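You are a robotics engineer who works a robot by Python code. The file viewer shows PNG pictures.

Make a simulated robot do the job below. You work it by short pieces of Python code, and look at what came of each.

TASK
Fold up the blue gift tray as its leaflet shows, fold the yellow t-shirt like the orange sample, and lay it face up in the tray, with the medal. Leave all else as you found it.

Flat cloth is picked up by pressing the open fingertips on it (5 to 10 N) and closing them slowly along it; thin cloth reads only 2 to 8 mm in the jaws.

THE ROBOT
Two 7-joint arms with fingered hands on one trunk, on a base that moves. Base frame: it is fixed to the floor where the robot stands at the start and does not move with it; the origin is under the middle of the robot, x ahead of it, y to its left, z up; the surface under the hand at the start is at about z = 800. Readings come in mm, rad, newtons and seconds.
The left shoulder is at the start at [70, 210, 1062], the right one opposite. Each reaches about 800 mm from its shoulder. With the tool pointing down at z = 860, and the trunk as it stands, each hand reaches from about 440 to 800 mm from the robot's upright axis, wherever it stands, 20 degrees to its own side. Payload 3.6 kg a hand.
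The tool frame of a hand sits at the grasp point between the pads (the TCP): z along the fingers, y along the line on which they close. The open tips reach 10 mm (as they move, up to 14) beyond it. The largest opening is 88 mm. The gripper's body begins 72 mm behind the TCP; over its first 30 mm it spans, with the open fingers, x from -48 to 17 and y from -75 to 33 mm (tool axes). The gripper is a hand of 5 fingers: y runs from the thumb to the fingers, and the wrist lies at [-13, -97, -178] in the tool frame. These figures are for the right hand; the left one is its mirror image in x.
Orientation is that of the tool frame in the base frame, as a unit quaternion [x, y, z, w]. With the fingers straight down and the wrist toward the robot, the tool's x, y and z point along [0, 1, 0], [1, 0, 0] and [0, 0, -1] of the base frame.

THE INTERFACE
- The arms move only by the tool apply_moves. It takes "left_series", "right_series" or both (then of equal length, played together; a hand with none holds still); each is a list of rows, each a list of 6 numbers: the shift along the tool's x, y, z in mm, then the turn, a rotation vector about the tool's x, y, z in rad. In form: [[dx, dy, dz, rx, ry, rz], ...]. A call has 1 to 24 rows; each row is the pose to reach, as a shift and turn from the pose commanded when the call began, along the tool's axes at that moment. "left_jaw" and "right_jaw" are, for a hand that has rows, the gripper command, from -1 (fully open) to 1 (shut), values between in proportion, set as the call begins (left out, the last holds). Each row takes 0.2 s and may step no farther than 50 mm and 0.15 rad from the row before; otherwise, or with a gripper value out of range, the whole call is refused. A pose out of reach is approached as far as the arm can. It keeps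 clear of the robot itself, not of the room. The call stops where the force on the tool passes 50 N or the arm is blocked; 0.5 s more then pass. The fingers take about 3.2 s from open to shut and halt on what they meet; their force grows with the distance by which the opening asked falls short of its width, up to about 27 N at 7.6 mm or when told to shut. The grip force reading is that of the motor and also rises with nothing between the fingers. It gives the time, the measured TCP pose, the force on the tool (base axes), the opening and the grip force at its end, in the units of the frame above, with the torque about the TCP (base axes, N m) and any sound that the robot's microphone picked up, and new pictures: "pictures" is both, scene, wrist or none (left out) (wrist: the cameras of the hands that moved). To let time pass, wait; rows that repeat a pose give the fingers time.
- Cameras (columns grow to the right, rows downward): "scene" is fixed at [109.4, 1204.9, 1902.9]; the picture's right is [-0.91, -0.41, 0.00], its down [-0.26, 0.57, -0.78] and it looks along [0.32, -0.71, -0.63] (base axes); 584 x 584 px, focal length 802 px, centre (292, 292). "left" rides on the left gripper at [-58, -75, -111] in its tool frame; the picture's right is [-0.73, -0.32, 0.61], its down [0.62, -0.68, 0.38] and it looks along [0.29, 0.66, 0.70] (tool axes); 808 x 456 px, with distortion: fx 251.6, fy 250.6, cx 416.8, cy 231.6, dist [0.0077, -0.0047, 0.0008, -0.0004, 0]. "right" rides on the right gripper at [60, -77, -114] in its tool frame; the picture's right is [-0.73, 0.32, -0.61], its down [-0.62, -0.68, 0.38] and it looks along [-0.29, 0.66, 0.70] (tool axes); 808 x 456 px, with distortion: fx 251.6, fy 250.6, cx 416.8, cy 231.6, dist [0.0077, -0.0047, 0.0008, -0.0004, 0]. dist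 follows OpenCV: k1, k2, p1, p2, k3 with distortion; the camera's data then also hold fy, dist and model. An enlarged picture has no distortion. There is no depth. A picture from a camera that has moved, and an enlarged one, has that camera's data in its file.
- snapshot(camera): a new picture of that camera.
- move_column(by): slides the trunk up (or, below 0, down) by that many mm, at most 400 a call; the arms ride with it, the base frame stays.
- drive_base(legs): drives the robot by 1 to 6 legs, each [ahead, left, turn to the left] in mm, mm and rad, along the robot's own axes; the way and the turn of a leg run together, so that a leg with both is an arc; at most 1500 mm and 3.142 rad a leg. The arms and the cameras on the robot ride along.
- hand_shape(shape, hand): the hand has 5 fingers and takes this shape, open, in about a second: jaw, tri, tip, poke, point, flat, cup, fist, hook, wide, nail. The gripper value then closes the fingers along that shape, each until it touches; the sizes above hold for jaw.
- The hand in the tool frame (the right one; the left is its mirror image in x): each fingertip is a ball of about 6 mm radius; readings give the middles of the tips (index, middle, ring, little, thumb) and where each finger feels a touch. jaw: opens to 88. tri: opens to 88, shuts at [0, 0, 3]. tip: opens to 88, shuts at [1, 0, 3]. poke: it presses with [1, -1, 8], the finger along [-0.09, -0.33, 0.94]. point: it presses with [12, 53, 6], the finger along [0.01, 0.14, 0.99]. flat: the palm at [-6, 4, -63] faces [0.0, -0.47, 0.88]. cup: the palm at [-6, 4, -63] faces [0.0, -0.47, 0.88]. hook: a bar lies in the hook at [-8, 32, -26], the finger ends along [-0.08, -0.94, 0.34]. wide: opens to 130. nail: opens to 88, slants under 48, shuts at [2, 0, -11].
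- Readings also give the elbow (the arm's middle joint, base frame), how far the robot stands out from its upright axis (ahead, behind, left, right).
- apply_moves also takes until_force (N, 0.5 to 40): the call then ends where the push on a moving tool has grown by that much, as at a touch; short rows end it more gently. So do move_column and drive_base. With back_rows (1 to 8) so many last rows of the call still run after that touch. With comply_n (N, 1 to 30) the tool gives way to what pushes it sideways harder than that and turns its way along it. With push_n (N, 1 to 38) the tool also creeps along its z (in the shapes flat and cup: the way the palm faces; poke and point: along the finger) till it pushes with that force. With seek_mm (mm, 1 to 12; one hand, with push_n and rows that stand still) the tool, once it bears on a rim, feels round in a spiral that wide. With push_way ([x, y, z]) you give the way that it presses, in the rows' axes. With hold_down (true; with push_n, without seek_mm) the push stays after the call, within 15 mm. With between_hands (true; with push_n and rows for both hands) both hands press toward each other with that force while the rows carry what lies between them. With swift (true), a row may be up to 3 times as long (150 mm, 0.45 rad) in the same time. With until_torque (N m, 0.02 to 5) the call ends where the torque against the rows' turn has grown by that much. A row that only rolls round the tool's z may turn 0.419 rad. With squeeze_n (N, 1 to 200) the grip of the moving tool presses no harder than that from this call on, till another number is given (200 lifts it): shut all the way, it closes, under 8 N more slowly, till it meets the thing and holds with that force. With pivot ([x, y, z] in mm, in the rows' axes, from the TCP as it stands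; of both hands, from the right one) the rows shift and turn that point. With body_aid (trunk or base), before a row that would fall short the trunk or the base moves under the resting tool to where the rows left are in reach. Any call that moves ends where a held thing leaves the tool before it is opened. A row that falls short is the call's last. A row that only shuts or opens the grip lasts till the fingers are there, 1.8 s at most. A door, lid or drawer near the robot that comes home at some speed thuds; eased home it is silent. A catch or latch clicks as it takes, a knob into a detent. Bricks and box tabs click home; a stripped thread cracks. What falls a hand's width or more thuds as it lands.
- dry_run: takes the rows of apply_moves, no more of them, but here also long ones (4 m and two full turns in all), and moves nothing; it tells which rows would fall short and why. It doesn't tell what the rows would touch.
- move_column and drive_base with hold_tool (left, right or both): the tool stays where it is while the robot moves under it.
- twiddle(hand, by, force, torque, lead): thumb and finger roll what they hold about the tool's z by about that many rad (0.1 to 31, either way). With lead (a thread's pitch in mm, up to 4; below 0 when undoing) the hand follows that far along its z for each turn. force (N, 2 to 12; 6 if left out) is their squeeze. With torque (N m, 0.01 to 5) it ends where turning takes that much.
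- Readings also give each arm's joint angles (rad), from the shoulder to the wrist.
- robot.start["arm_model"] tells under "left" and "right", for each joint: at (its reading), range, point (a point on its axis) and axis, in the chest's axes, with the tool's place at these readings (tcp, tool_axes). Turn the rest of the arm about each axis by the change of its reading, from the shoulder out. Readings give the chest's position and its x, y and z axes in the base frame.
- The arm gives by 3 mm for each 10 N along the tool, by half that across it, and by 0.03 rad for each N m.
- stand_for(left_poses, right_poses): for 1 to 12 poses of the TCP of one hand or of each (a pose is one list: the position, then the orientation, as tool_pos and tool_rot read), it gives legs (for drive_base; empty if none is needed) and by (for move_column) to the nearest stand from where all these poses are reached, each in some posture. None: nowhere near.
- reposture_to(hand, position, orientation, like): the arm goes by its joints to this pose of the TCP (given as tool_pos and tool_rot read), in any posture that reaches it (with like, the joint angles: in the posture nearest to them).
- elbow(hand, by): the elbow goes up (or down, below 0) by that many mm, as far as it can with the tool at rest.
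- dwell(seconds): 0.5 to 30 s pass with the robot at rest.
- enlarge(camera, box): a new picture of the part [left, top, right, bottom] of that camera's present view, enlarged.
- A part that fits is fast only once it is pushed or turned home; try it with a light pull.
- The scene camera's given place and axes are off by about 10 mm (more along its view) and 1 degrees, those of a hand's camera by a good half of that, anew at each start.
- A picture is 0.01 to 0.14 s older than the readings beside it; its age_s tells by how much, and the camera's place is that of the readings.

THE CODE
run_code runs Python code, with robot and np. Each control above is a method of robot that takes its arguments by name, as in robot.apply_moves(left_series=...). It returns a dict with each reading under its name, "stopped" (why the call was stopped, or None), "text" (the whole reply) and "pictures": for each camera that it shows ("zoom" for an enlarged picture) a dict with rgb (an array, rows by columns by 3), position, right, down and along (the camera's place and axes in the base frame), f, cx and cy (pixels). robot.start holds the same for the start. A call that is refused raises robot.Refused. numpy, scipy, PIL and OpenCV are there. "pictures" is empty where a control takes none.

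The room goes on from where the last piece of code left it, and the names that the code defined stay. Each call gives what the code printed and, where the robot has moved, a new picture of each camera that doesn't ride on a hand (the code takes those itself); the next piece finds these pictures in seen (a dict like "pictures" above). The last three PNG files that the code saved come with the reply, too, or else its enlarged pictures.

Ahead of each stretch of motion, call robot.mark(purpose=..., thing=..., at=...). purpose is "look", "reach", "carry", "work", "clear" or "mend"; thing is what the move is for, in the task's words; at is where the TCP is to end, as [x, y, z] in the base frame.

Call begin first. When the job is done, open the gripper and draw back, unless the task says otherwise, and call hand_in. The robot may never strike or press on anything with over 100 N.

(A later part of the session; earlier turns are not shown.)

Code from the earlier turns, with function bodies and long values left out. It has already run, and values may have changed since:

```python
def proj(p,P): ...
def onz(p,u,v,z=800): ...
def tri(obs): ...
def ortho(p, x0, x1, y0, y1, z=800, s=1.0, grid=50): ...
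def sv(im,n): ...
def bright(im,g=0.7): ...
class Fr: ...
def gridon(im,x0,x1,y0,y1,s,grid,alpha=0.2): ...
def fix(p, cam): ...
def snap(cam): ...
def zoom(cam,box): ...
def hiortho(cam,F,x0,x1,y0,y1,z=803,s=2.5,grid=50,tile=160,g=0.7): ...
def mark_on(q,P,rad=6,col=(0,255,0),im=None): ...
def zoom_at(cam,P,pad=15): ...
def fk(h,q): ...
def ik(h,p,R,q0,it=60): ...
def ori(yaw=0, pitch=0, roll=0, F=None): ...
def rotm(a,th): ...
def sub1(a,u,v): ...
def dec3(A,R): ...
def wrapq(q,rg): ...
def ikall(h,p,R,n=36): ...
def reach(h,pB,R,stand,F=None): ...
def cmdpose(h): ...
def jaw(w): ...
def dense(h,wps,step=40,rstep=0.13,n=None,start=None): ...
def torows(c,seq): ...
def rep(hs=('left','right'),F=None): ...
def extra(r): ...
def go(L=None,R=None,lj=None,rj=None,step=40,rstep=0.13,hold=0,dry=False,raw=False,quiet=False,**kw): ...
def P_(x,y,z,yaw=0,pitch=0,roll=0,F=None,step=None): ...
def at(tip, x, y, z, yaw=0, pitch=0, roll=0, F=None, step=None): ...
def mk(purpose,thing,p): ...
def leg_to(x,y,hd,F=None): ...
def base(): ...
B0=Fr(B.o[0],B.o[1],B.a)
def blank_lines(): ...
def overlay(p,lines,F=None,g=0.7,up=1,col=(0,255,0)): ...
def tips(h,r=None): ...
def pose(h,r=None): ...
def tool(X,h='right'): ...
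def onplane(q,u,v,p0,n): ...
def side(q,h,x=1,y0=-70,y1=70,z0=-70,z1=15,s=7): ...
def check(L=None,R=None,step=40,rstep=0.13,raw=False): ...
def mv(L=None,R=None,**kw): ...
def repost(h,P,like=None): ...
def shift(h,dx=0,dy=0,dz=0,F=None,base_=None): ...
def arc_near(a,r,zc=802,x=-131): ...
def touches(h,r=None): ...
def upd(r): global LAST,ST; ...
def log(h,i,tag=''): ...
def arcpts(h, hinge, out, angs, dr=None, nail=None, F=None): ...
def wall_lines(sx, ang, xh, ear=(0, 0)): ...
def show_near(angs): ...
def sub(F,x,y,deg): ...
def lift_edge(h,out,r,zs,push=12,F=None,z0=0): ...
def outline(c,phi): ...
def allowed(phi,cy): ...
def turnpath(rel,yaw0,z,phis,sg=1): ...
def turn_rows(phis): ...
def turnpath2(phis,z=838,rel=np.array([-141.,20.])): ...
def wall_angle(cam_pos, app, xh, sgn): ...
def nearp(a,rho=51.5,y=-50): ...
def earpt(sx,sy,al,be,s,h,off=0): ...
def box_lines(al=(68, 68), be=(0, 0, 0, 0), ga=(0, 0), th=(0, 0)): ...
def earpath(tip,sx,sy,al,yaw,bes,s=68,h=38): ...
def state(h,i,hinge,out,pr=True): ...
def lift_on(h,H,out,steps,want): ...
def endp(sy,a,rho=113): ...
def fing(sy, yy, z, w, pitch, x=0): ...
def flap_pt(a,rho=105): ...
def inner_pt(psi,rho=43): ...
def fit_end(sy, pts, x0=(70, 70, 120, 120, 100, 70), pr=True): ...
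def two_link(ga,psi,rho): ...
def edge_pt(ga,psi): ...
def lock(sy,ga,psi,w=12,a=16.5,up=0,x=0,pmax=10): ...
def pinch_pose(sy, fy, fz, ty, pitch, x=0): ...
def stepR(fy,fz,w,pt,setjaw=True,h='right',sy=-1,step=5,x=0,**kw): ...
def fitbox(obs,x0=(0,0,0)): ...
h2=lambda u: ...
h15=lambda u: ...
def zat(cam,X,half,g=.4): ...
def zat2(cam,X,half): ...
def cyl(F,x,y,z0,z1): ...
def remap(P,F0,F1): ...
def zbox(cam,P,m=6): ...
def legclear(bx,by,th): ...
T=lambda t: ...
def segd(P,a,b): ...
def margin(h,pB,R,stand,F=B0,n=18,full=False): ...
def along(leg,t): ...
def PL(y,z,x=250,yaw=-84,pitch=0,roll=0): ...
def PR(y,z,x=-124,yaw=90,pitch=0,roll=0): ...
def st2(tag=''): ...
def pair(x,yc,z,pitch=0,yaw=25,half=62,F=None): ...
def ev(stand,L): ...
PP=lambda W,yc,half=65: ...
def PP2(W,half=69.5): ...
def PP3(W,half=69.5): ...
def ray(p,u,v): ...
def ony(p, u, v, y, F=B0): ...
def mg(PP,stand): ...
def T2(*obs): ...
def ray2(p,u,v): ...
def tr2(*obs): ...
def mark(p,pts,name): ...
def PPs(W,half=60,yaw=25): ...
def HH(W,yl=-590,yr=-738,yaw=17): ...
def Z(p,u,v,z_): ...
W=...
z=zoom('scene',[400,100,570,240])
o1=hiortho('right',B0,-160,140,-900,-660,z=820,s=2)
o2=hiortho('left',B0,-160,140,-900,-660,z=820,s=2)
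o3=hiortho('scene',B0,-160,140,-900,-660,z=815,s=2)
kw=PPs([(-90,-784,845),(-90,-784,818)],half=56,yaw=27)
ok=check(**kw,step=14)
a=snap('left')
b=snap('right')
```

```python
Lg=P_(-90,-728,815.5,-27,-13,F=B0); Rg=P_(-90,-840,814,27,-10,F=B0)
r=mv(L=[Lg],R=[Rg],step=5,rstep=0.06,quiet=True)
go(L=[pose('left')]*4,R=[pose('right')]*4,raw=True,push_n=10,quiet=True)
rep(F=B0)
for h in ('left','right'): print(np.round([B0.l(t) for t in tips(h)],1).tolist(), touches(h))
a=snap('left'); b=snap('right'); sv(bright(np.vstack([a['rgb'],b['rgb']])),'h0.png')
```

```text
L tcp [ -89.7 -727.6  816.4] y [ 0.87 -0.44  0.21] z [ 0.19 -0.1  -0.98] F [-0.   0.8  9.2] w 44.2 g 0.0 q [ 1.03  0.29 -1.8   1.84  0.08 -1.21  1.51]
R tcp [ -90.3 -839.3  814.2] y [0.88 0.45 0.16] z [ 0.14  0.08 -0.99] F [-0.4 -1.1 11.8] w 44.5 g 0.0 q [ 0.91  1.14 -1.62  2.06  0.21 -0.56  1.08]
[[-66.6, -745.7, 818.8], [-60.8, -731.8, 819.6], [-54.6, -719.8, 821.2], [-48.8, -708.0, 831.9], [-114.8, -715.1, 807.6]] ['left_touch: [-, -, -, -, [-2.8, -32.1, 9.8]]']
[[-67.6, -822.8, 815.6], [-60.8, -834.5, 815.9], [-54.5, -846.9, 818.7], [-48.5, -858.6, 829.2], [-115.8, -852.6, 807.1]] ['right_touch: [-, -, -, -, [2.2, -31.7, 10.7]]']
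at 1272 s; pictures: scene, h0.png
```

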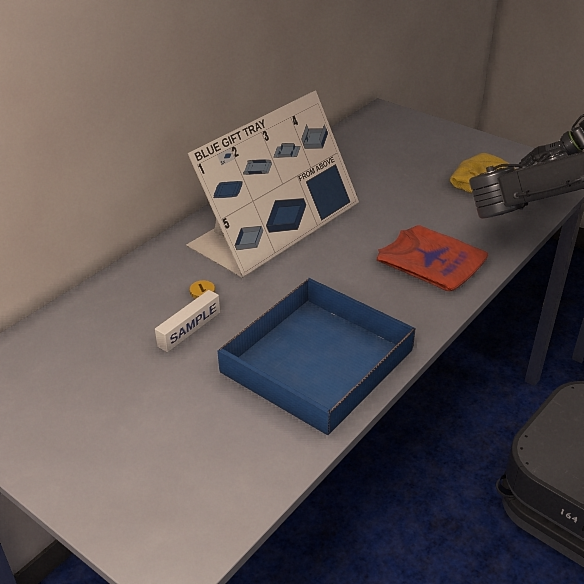

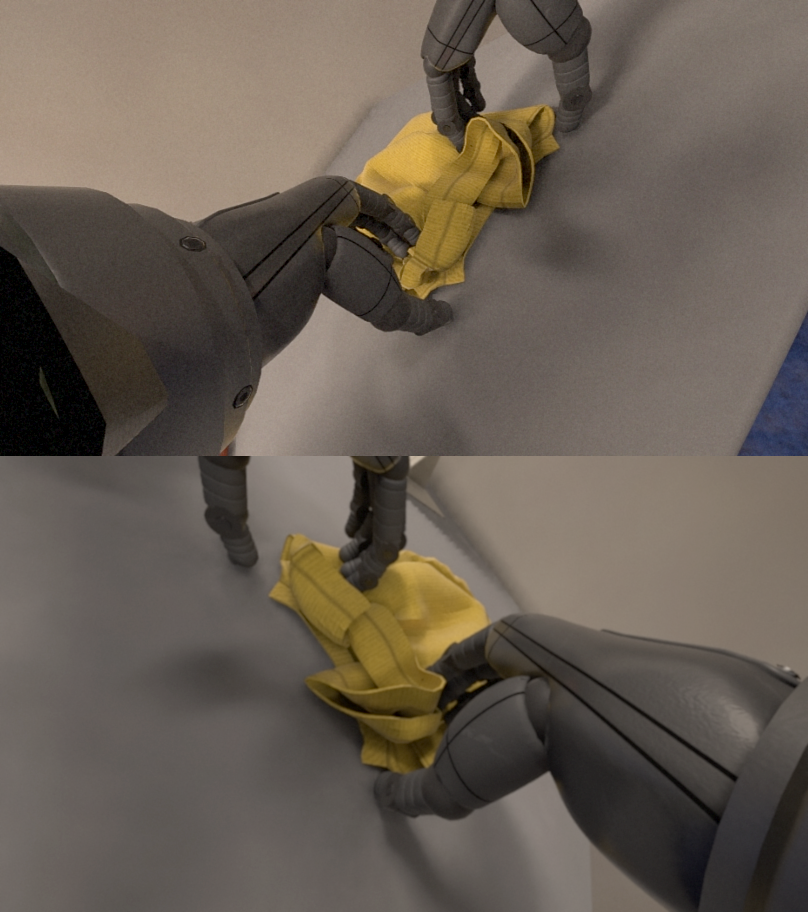

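```python
def closerows(h,fw,dz,n=10):
    p,Rr=cmdpose(h); y=Rr.as_matrix()[:,1].copy(); y[2]=0; y/=np.linalg.norm(y)
    return [(p+y*fw*min(1,(i+1)/8)+np.array([0,0,dz*min(1,(i+1)/6)]),Rr) for i in range(n)]
go(L=closerows('left',12,-3),R=closerows('right',8,-1.5),raw=True,push_n=10,lj=1,rj=1,quiet=True)
rep(F=B0)
a=snap('left'); b=snap('right'); sv(bright(np.vstack([a['rgb'],b['rgb']])),'h0.png')
mk('carry','yellow t-shirt',pair(40,50,835,0,27,52)[0])
pl=np.array(B0.l(pose('left')[0])); pr=np.array(B0.l(pose('right')[0]))
r=mv(L=[P_(pl[0]+12,pl[1],865,-27,-10,F=B0)],R=[P_(pr[0]+12,pr[1],865,27,-10,F=B0)],step=12,quiet=True)
rep(F=B0)
a=snap('left'); b=snap('right'); sv(bright(np.vstack([a['rgb'],b['rgb']])),'hands.png')
```

```text
L tcp [ -78.6 -732.4  815.7] y [ 0.87 -0.44  0.22] z [ 0.2  -0.1  -0.97] F [-0.2  1.  10.6] w 0.0 g 27.0 q [ 1.03  0.28 -1.78  1.8   0.08 -1.18  1.5 ]
R tcp [ -82.5 -835.5  813.6] y [0.88 0.44 0.18] z [ 0.16  0.08 -0.98] F [0.6 0.9 9.2] w 4.8 g 27.4 q [ 0.91  1.12 -1.61  2.04  0.2  -0.55  1.09]
L tcp [ -67.  -732.4  863.8] y [ 0.88 -0.45  0.17] z [ 0.15 -0.08 -0.99] F [0.1 1.1 0.3] w 0.0 g 26.9 q [ 1.14  0.29 -1.72  1.87  0.28 -1.23  1.42]
R tcp [ -70.5 -835.6  863.6] y [0.88 0.45 0.17] z [ 0.15  0.08 -0.99] F [ 1.  -0.  -0.5] w 3.1 g 27.1 q [ 1.05  1.16 -1.62  2.13  0.42 -0.62  0.96]
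at 1278 s; pictures: scene, h0.png, hands.png
```

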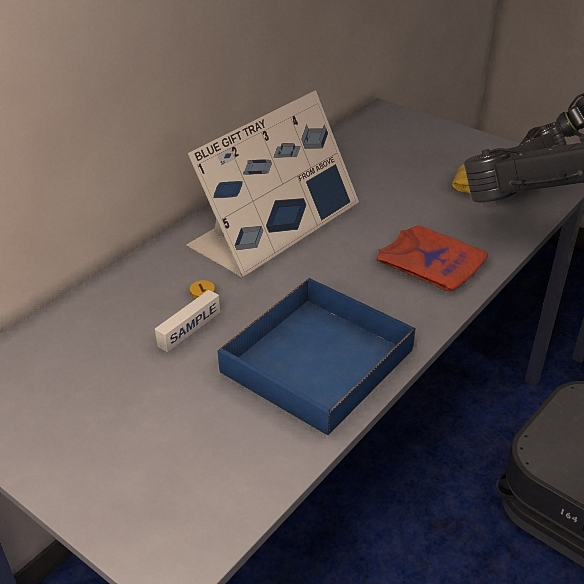

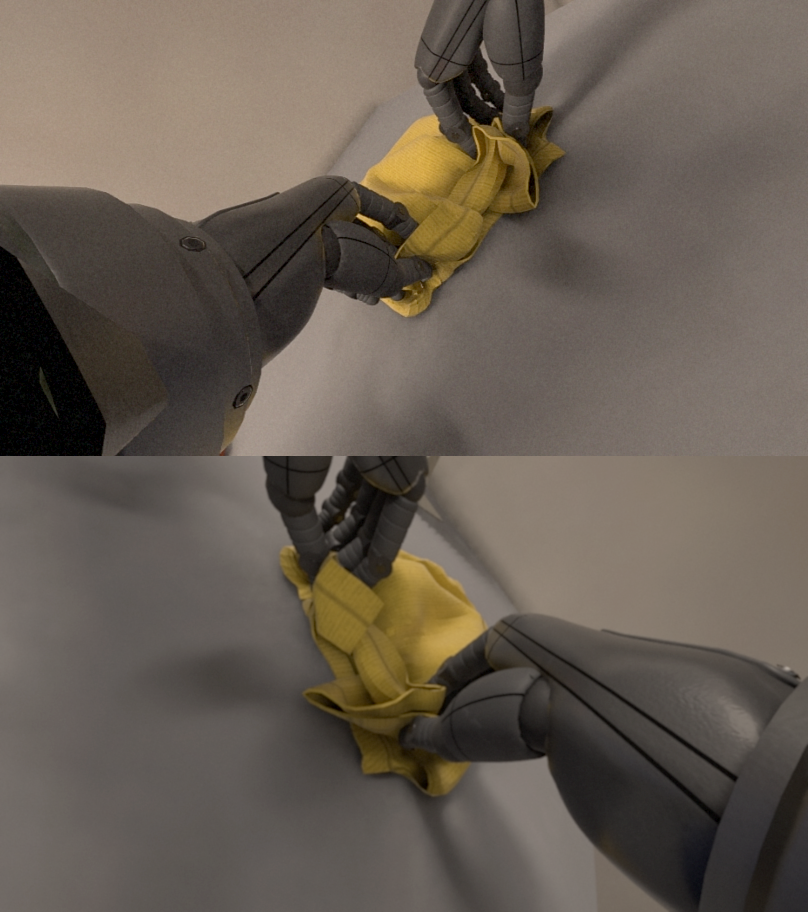

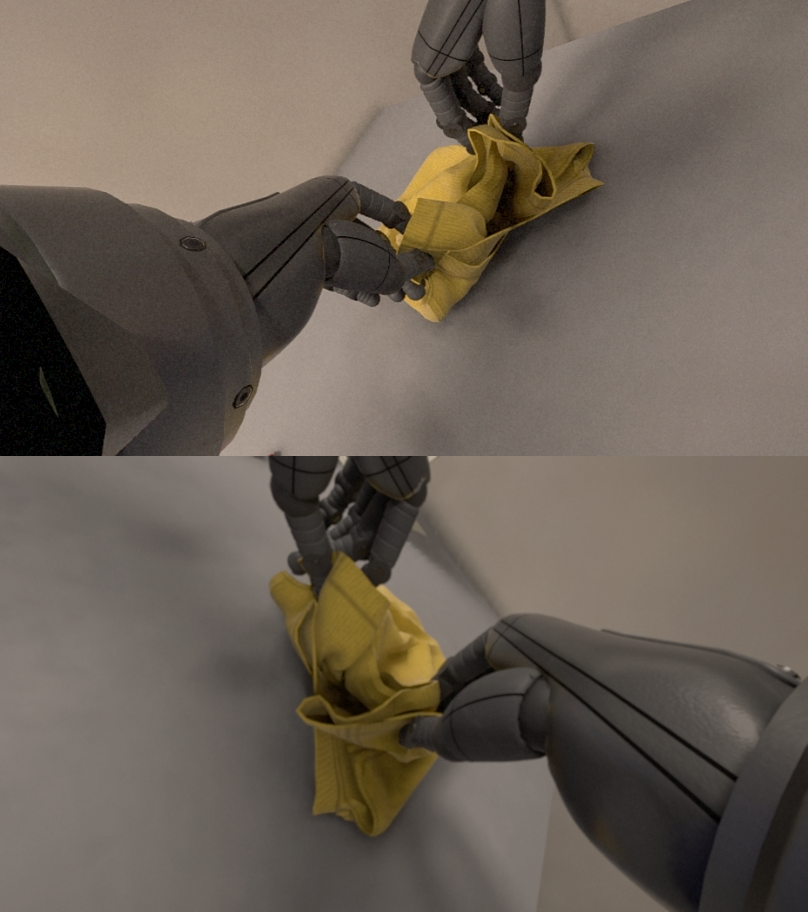

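```python
mk('mend','yellow t-shirt',P_(-90,-838,815,27,-20,F=B0))
r=mv(L=[P_(-80,-732,826,-27,-10,F=B0)],R=[P_(-78,-836,830,27,-14,F=B0)],step=12,quiet=True)
go(R=[P_(-78-1.8*i,-836-0.5*i,830+1.3*i,27,-14-0.8*i,F=B0) for i in range(1,9)],raw=True,rj=jaw(50),quiet=True)
rep(F=B0)
a=snap('left'); b=snap('right'); sv(bright(np.vstack([a['rgb'],b['rgb']])),'hands.png')
o1=hiortho('right',B0,-160,0,-900,-700,z=804,s=3); o2=hiortho('left',B0,-160,0,-900,-700,z=804,s=3)
sv(np.hstack([np.array(o1),np.array(o2)]),'o.png')
print(np.round([B0.l(t) for t in tips('right')],1).tolist())
```

```text
L tcp [ -79.7 -731.8  826. ] y [ 0.88 -0.45  0.17] z [ 0.16 -0.08 -0.98] F [0.1 0.7 0.6] w 0.0 g 27.0 q [ 1.05  0.28 -1.75  1.83  0.17 -1.21  1.45]
R tcp [ -93.1 -840.2  840.3] y [0.83 0.43 0.35] z [ 0.31  0.16 -0.94] F [1.5 0.4 0.1] w 50.7 g 0.1 q [ 0.67  1.23 -1.41  2.14 -0.18 -0.47  1.34]
[[-68.5, -821.8, 846.8], [-61.4, -835.1, 848.5], [-56.8, -846.7, 851.7], [-52.2, -859.3, 861.5], [-119.6, -853.7, 826.9]]
at 1281 s; pictures: scene, hands.png, o.png
```

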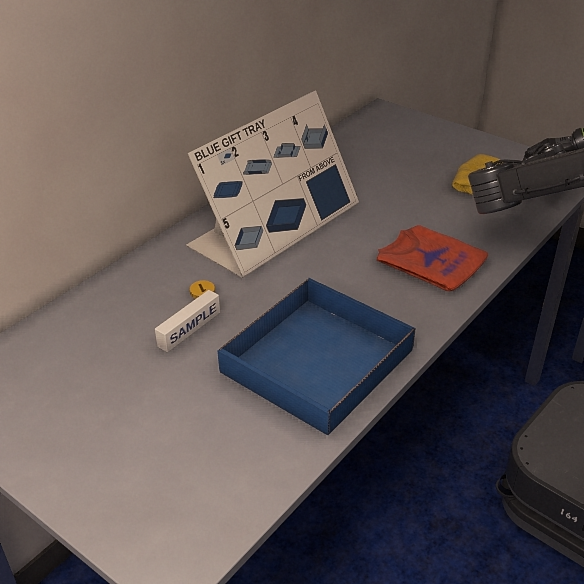

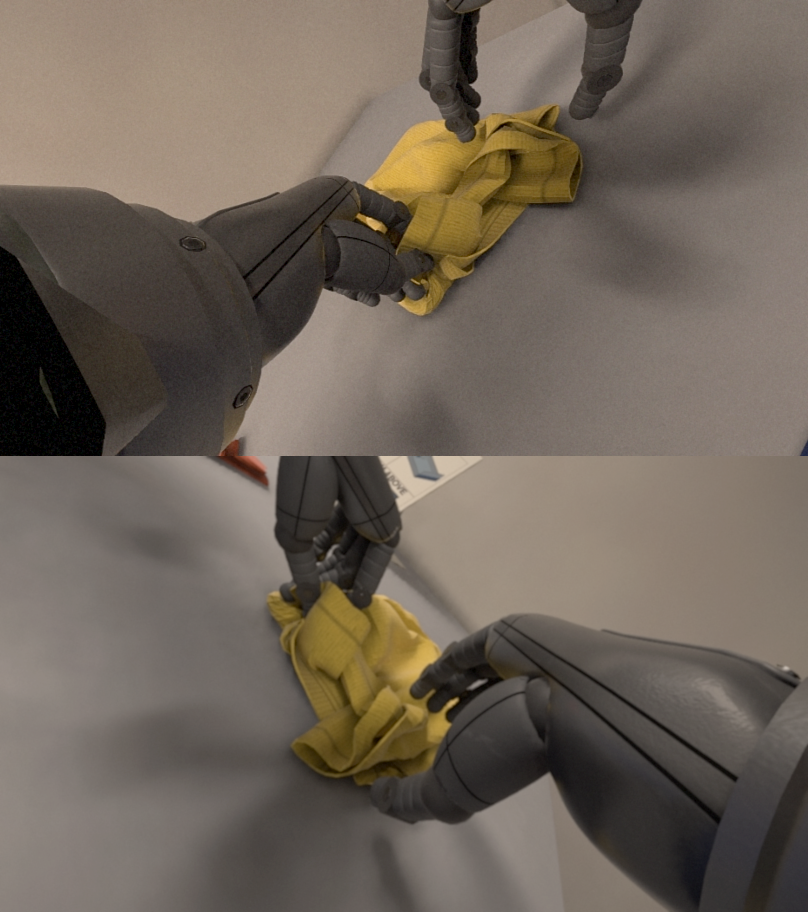

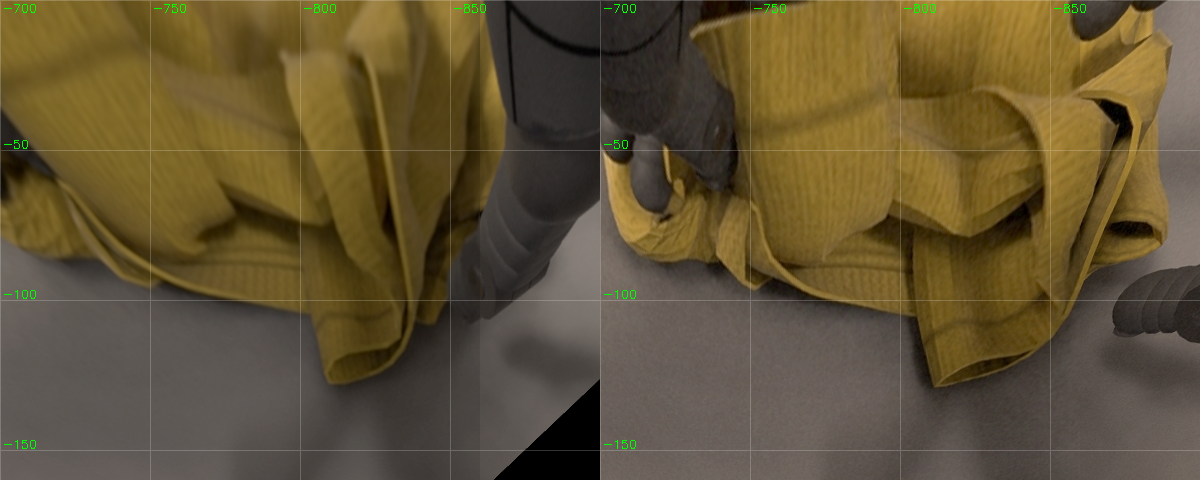

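```python
rep()
import inspect
z1=zoom('scene',[400,100,570,240]); sv(z1['rgb'],'a.png')
pl=snap('left'); pr=snap('right')
sv(pl['rgb'],'b.png'); sv(pr['rgb'],'c.png')
```

```text
L tcp [ -34.7 -781.8  826. ] y [ 0.88 -0.45  0.17] z [ 0.16 -0.08 -0.98] F [0.1 0.7 0.6] w 0.0 g 27.0 q [ 1.05  0.28 -1.75  1.83  0.17 -1.21  1.45]
R tcp [ -48.1 -890.2  840.3] y [0.83 0.43 0.35] z [ 0.31  0.16 -0.94] F [1.5 0.4 0.1] w 50.7 g 0.1 q [ 0.67  1.23 -1.41  2.14 -0.18 -0.47  1.34]
at 1281 s; pictures: a.png, b.png, c.png
```

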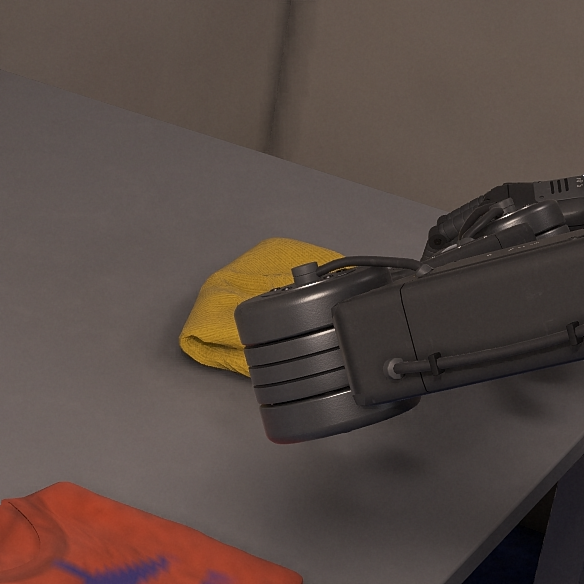

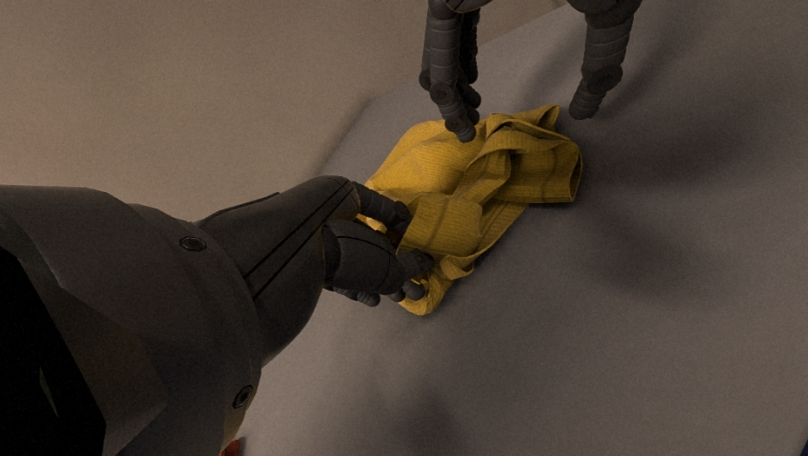

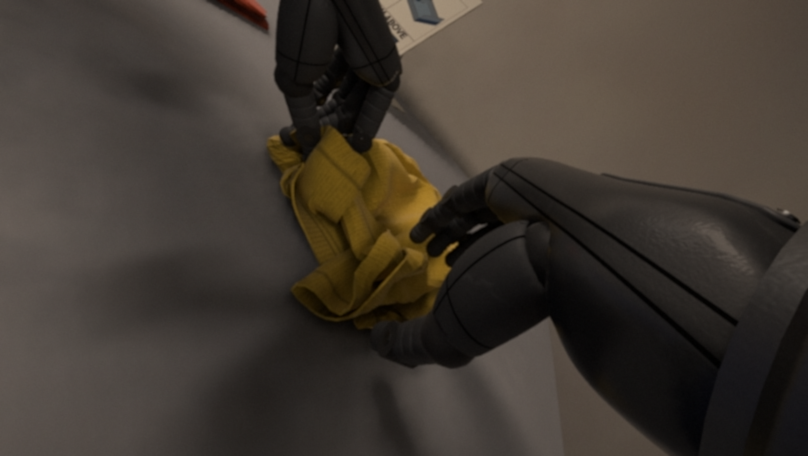

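```python
rep(F=B0)
zl=zoom('left',[390,60,630,300]); zr=zoom('right',[250,130,490,370])
sv(bright(zl['rgb']),'a.png'); sv(bright(zr['rgb']),'b.png')
print(zl['rgb'].shape, zr['rgb'].shape)
print(np.round(B0.l(tips('right'))), np.round(B0.l(tips('left'))))
```

```text
L tcp [ -79.7 -731.8  826. ] y [ 0.88 -0.45  0.17] z [ 0.16 -0.08 -0.98] F [0.1 0.7 0.6] w 0.0 g 27.0 q [ 1.05  0.28 -1.75  1.83  0.17 -1.21  1.45]
R tcp [ -93.1 -840.2  840.3] y [0.83 0.43 0.35] z [ 0.31  0.16 -0.94] F [1.5 0.4 0.1] w 50.7 g 0.1 q [ 0.67  1.23 -1.41  2.14 -0.18 -0.47  1.34]
(455, 808, 3) (455, 808, 3)
[[ -69. -822.  847.]
 [ -61. -835.  848.]
 [ -57. -847.  852.]
 [ -52. -859.  861.]
 [-120. -854.  827.]] [[ -75. -746.  825.]
 [ -85. -720.  825.]
 [ -70. -711.  826.]
 [ -66. -700.  836.]
 [ -78. -739.  827.]]
at 1281 s; pictures: a.png, b.png
```

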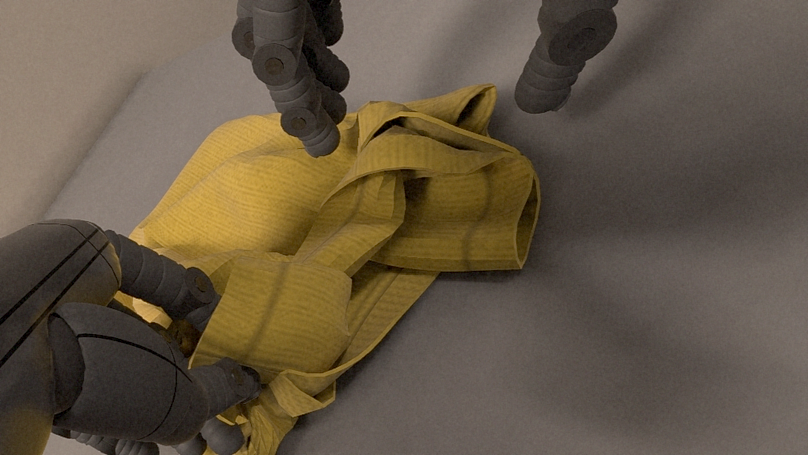

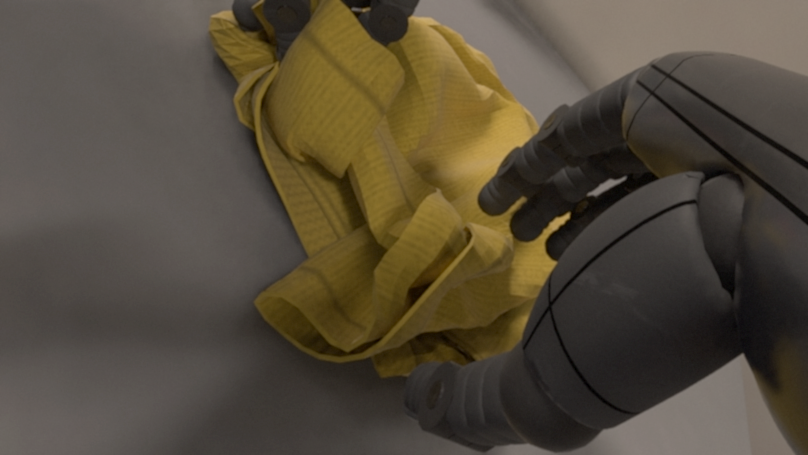

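```python
print('flap corner',tr2((zl,522,268),(zr,257,302)))
print('collar pt',tr2((zl,493,87),(zr,382,376)))
print('flap other',tr2((zl,533,165),(zr,350,357)))
print('hem curl',tr2((zl,385,100),(zr,500,235)))
print('L end',tr2((zl,330,400),(zr,238,100)))
zl2=zoom('left',[470,80,600,210]); zr2=zoom('right',[300,250,440,350])
sv(bright(zl2['rgb'],0.6),'a.png'); sv(bright(zr2['rgb'],0.55),'b.png')
im=hiortho('left',B0,-160,130,-930,-660,z=805,s=2.5,grid=20); sv(im,'c.png')
```

```text
flap corner (array([-129., -811.,  806.]), [0.8, 0.8])
collar pt (array([-124., -844.,  835.]), [8.9, 8.9])
flap other (array([-125., -836.,  818.]), [0.3, 0.3])
hem curl (array([ -92., -834.,  852.]), [1.0, 1.0])
L end (array([-102., -750.,  813.]), [0.9, 0.9])
at 1281 s; pictures: a.png, b.png, c.png
```

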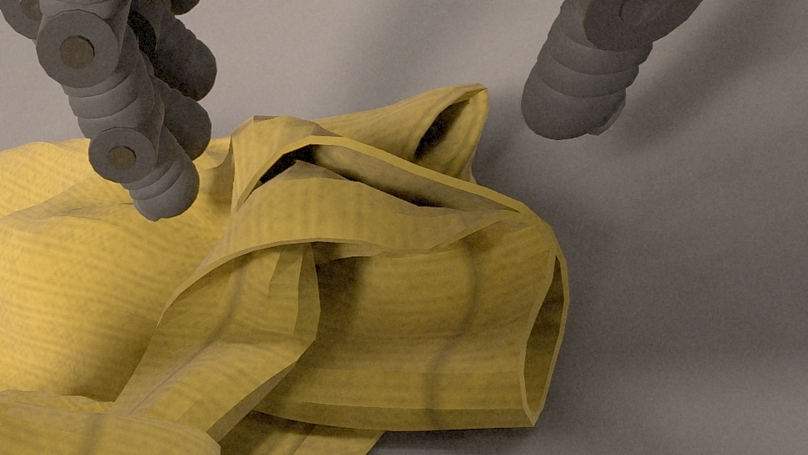

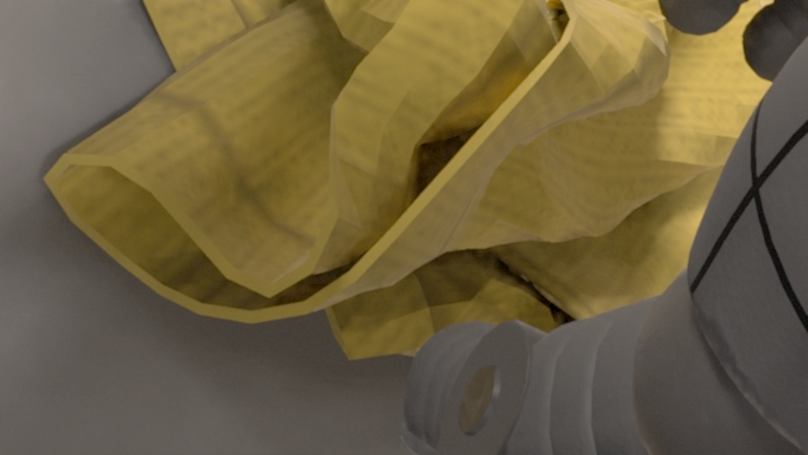

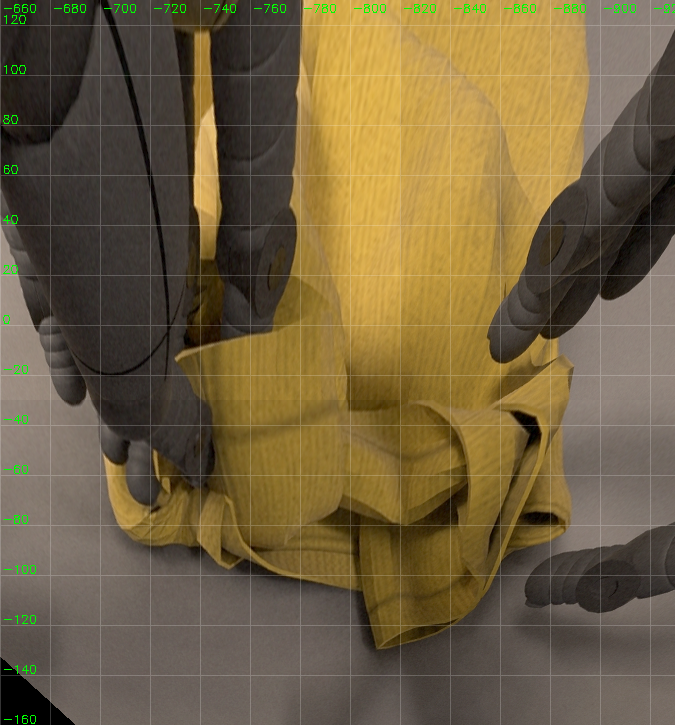

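```python
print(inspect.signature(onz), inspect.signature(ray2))
def onz0(p,u,v,z):
    o,d=ray2(p,u,v); t=(z-o[2])/d[2]; return np.round(o+t*d)
for uv in [(348,358),(330,310),(420,350),(430,300),(500,250),(560,320),(620,260),(700,180)]:
    print(uv,onz0(zr2,*uv,804),onz0(zr2,*uv,812))
for uv in [(487,88),(475,175),(415,165),(320,120)]:
    print('L',uv,onz0(zl2,*uv,804),onz0(zl2,*uv,812),onz0(zl2,*uv,822))
im=hiortho('right',B0,-160,60,-930,-700,z=805,s=3,grid=20); sv(im,'c.png')
```

```text
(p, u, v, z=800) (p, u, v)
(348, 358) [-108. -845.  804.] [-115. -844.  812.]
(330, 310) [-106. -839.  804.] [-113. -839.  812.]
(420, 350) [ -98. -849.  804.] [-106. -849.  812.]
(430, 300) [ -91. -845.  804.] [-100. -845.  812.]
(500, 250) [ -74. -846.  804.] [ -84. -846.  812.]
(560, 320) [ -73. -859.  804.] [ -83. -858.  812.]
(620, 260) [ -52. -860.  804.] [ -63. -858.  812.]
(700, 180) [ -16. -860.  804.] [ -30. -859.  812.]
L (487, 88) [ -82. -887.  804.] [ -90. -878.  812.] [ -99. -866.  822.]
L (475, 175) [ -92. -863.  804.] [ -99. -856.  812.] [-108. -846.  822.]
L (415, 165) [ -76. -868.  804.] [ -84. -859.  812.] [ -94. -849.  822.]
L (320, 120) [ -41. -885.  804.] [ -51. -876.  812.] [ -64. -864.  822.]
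at 1281 s; pictures: c.png
```

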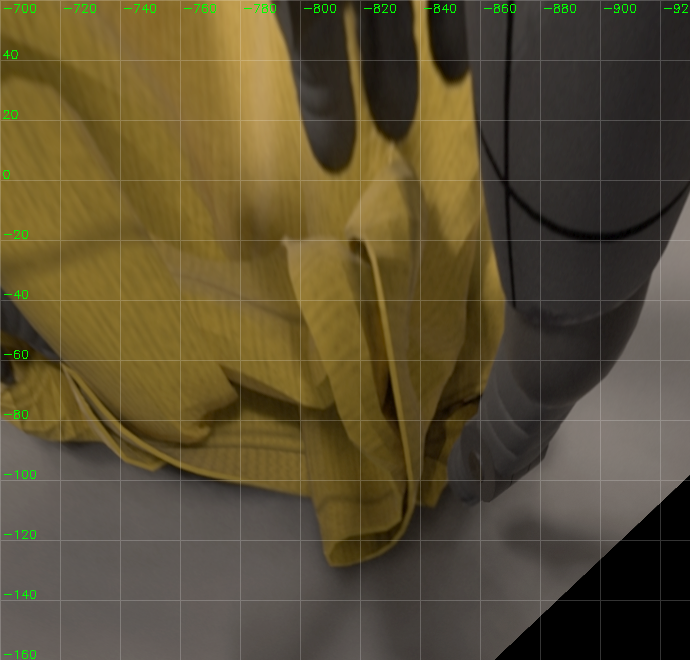

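```python
T=P_(-65,-839,820,27,-20,F=B0)
mk('reach','yellow t-shirt, right shoulder',T)
mv(R=[P_(-70,-841,836,27,-20,F=B0),P_(-65,-839,829,27,-20,F=B0)],step=15,quiet=True)
r=go(R=[P_(-65,-839,817,27,-20,F=B0)],step=3,until_force=8,quiet=True)
rep(F=B0); print(np.round(B0.l(tips('right'))),touches('right'))
zl=zoom('left',[390,60,630,300]); zr=zoom('right',[250,130,490,370])
sv(bright(zl['rgb']),'a.png'); sv(bright(zr['rgb']),'b.png')
```

```text
> right joints allow a turn about the tool's z of: [1.047, -5.061]
  > stopped in row 4 (right hand): the force on the tool changed by as much as was asked; the commanded pose now lies on the row's line, as far along as the tool got
STOPPED stopped in row 4 (right hand): the force on the tool changed by as much as was asked; the commanded pose now lies on the row's line, as far along as the tool got
L tcp [ -79.8 -731.7  826. ] y [ 0.88 -0.45  0.17] z [ 0.16 -0.08 -0.98] F [-0.1  0.8  0.4] w 0.0 g 26.7 q [ 1.05  0.28 -1.75  1.83  0.17 -1.21  1.45]
R tcp [ -65.4 -839.1  821.5] y [0.84 0.43 0.33] z [ 0.3   0.15 -0.94] F [ 0.6 -0.3  5. ] w 51.7 g 0.1 q [ 0.72  1.14 -1.43  2.01 -0.1  -0.44  1.26]
[[ -41. -821.  827.]
 [ -34. -834.  829.]
 [ -29. -845.  833.]
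 [ -24. -858.  842.]
 [ -90. -852.  809.]] []
at 1284 s; pictures: scene, a.png, b.png
```

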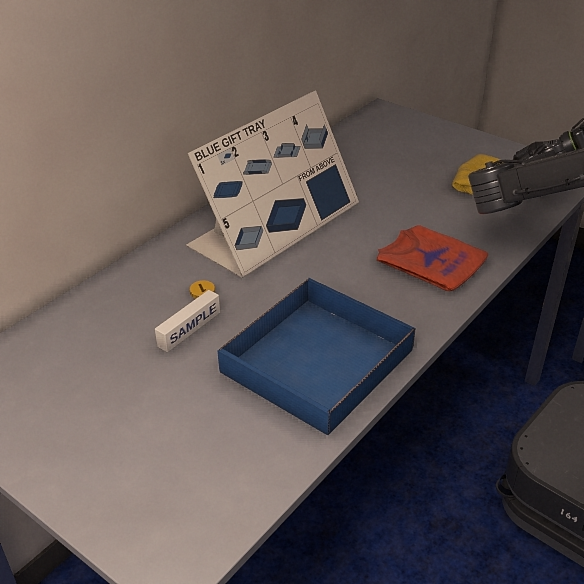

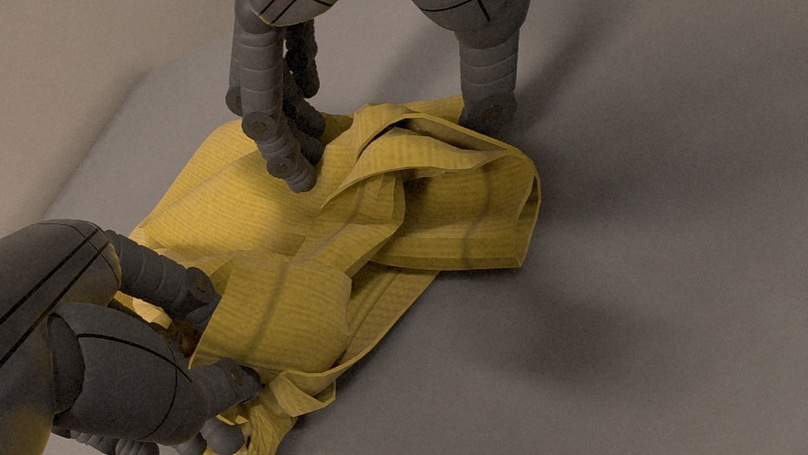

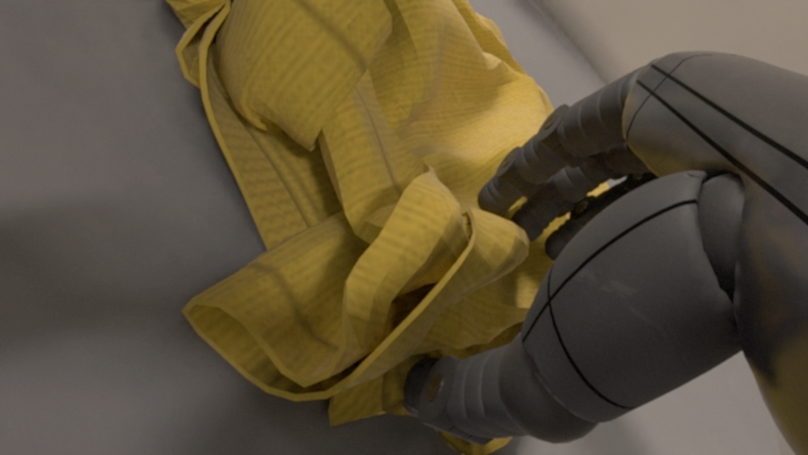

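```python
p,Rr=cmdpose('right')
rows=[(p+np.array([0,0,-8*min(1,(i+1)/9)]),Rr) for i in range(13)]
mk('work','yellow t-shirt, pinch right shoulder',rows[-1])
r=go(R=rows,raw=True,rj=1,quiet=True)
rep(F=B0); print(np.round(B0.l(tips('right'))),touches('right'))
zl=zoom('left',[390,60,630,300]); zr=zoom('right',[250,130,490,370])
sv(bright(zl['rgb']),'a.png'); sv(bright(zr['rgb']),'b.png')
```

```text
L tcp [ -80.1 -731.1  826.2] y [ 0.88 -0.45  0.17] z [ 0.16 -0.08 -0.98] F [-0.4  0.8  0.7] w 0.0 g 27.5 q [ 1.05  0.28 -1.75  1.82  0.17 -1.21  1.45]
R tcp [ -65.2 -838.5  816.2] y [0.83 0.43 0.34] z [ 0.31  0.15 -0.94] F [ 1.4  2.2 10.6] w 0.0 g 27.3 q [ 0.69  1.13 -1.41  1.99 -0.14 -0.42  1.28]
[[ -63. -832.  814.]
 [ -57. -844.  814.]
 [ -55. -860.  816.]
 [ -52. -872.  826.]
 [ -74. -842.  810.]] []
at 1290 s; pictures: scene, a.png, b.png
```

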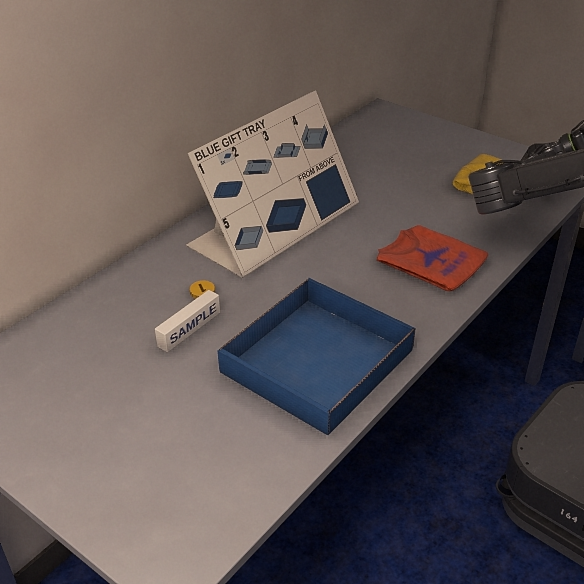

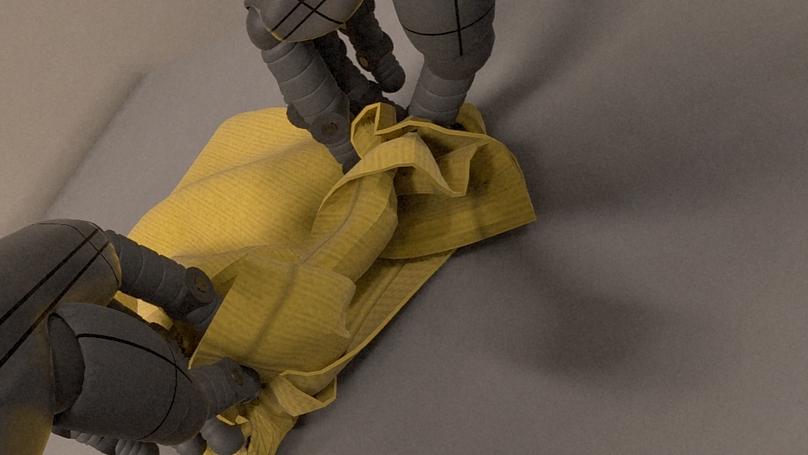

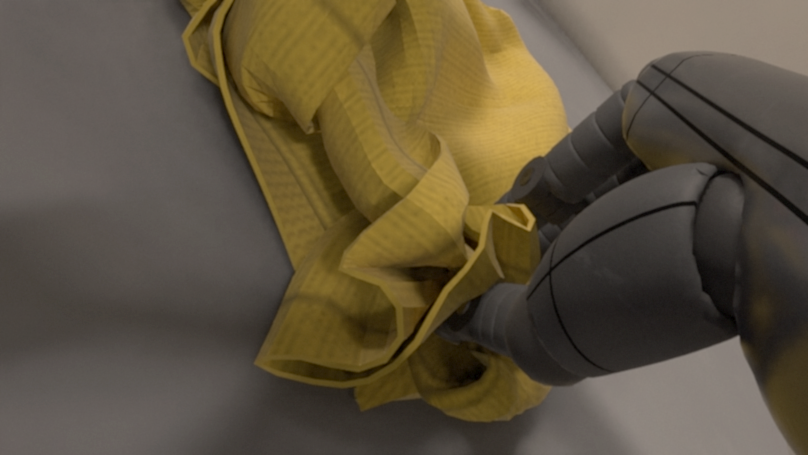

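```python
Lt=P_(-68,-730,872,-27,-12,F=B0); Rt=P_(-58,-840,868,27,-16,F=B0)
mk('carry','yellow t-shirt',Rt)
mv(L=[Lt],R=[Rt],step=10,quiet=True)
rep(F=B0)
zl=zoom('left',[370,60,650,340]); zr=zoom('right',[230,120,510,400])
sv(bright(zl['rgb']),'a.png'); sv(bright(zr['rgb']),'b.png')
z1=zoom('scene',[400,100,570,240]); sv(z1['rgb'],'c.png')
```

```text
L tcp [ -67.3 -730.7  871.7] y [ 0.87 -0.44  0.21] z [ 0.19 -0.09 -0.98] F [ 0.6  0.9 -0.5] w 0.0 g 26.8 q [ 1.11  0.3  -1.69  1.91  0.22 -1.26  1.41]
R tcp [ -58.1 -840.5  867.1] y [0.86 0.43 0.27] z [ 0.24  0.12 -0.96] F [ 1.1 -0.  -0.4] w 0.0 g 27.6 q [ 0.95  1.18 -1.53  2.1   0.25 -0.52  1.06]
at 1292 s; pictures: scene, a.png, b.png, c.png
```

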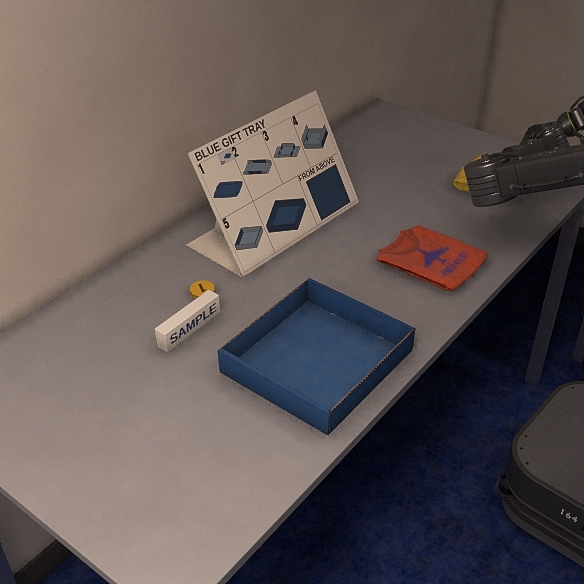

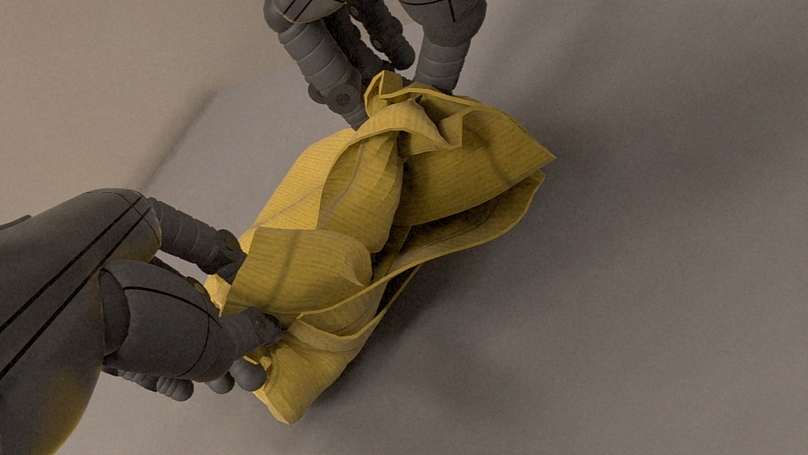

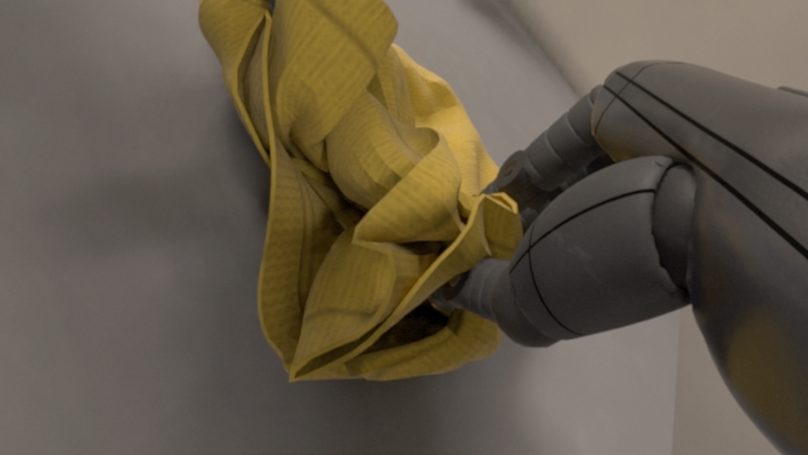

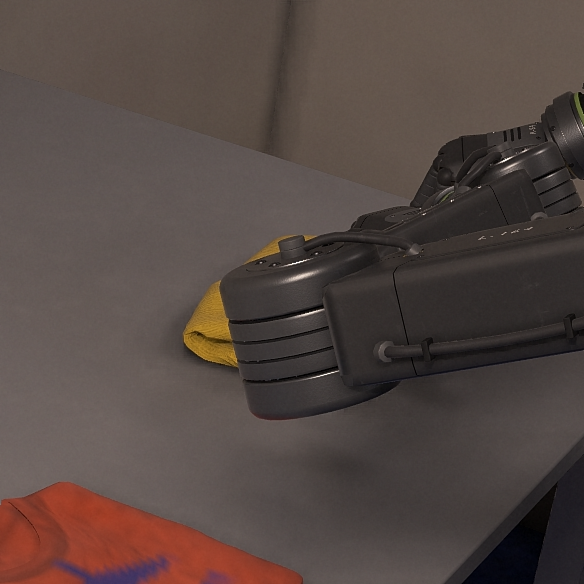

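```python
W=[(-35,915,-10),(5,955,-5),(35,995,0),(45,1045,0),(40,1090,0)]
Ls=[P_(x-4,-730,z+1,-27,pt,F=B0) for x,z,pt in W]; Rs=[P_(x+4,-840,z-1,27,pt,F=B0) for x,z,pt in W]
print(check(Ls,Rs,20,0.13,False))
print(LAST.keys())
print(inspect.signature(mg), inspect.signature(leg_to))
for hd_ in [0]:
  for bx in [-560,-600,-635]:
    for cz in [1202,1280]:
      print(bx,cz,[mg(pair(x,40,z,pt,27,55),[bx,40,0,cz]) for x,z,pt in [(-130,1090,0),(-130,980,0),(-50,900,0),(40,835,10)]])
```

```text
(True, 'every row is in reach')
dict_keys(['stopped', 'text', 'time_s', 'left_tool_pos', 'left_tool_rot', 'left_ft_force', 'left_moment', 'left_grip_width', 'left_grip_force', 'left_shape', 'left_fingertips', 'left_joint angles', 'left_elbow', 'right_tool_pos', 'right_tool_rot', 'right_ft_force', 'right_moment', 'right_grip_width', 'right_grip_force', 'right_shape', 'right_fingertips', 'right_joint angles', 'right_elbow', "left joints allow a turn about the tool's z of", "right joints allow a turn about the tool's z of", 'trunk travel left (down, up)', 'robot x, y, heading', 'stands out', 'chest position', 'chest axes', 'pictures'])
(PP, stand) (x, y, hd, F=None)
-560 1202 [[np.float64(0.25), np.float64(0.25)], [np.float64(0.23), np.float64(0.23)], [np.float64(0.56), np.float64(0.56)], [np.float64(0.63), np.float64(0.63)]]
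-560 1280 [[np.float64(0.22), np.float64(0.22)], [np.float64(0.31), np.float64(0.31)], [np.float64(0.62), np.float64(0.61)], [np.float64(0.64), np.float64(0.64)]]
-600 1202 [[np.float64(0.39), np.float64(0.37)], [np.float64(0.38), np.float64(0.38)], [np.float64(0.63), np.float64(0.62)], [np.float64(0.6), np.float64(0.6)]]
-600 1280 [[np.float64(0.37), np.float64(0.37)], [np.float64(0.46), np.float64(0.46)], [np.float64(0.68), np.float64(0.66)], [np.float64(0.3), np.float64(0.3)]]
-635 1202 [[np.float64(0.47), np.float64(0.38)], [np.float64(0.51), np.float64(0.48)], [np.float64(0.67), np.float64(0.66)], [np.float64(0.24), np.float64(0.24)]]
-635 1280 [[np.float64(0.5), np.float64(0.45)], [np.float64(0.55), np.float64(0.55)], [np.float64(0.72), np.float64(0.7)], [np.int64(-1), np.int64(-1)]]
at 1292 s; pictures: scene
```

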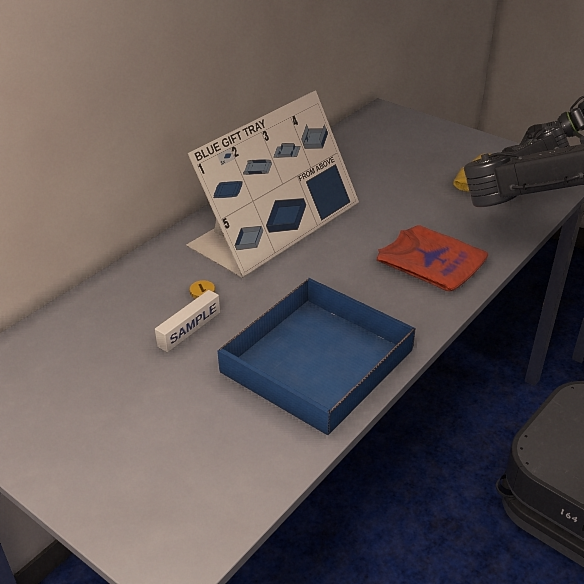

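```python
W=[(-35,915,-10),(0,955,-5),(25,995,0),(25,1040,0),(10,1075,0)]
Ls=[P_(x-4,-730,z+1,-27,pt,F=B0) for x,z,pt in W]; Rs=[P_(x+4,-840,z-1,27,pt,F=B0) for x,z,pt in W]
mk('carry','yellow t-shirt',Rs[-1])
mv(L=Ls,R=Rs,step=16,quiet=True)
rep(F=B0)
pl=snap('left'); pr=snap('right')
sv(bright(pl['rgb']),'a.png'); sv(bright(pr['rgb']),'b.png')
z1=zoom('scene',[400,50,584,234]); sv(z1['rgb'],'c.png')
```

```text
L tcp [   6.2 -729.2 1076.4] y [ 0.89 -0.46 -0.  ] z [-0. -0. -1.] F [ 0.8  0.4 -0.5] w 0.0 g 27.3 q [ 1.77  0.26 -1.64  1.67  1.19 -1.2   1.1 ]
R tcp [  13.8 -841.4 1073.9] y [0.89 0.45 0.  ] z [ 0.  0. -1.] F [ 0.7  0.1 -1. ] w 0.0 g 26.6 q [ 1.69  1.   -1.56  1.88  1.41 -1.05  0.43]
at 1298 s; pictures: scene, a.png, b.png, c.png
```

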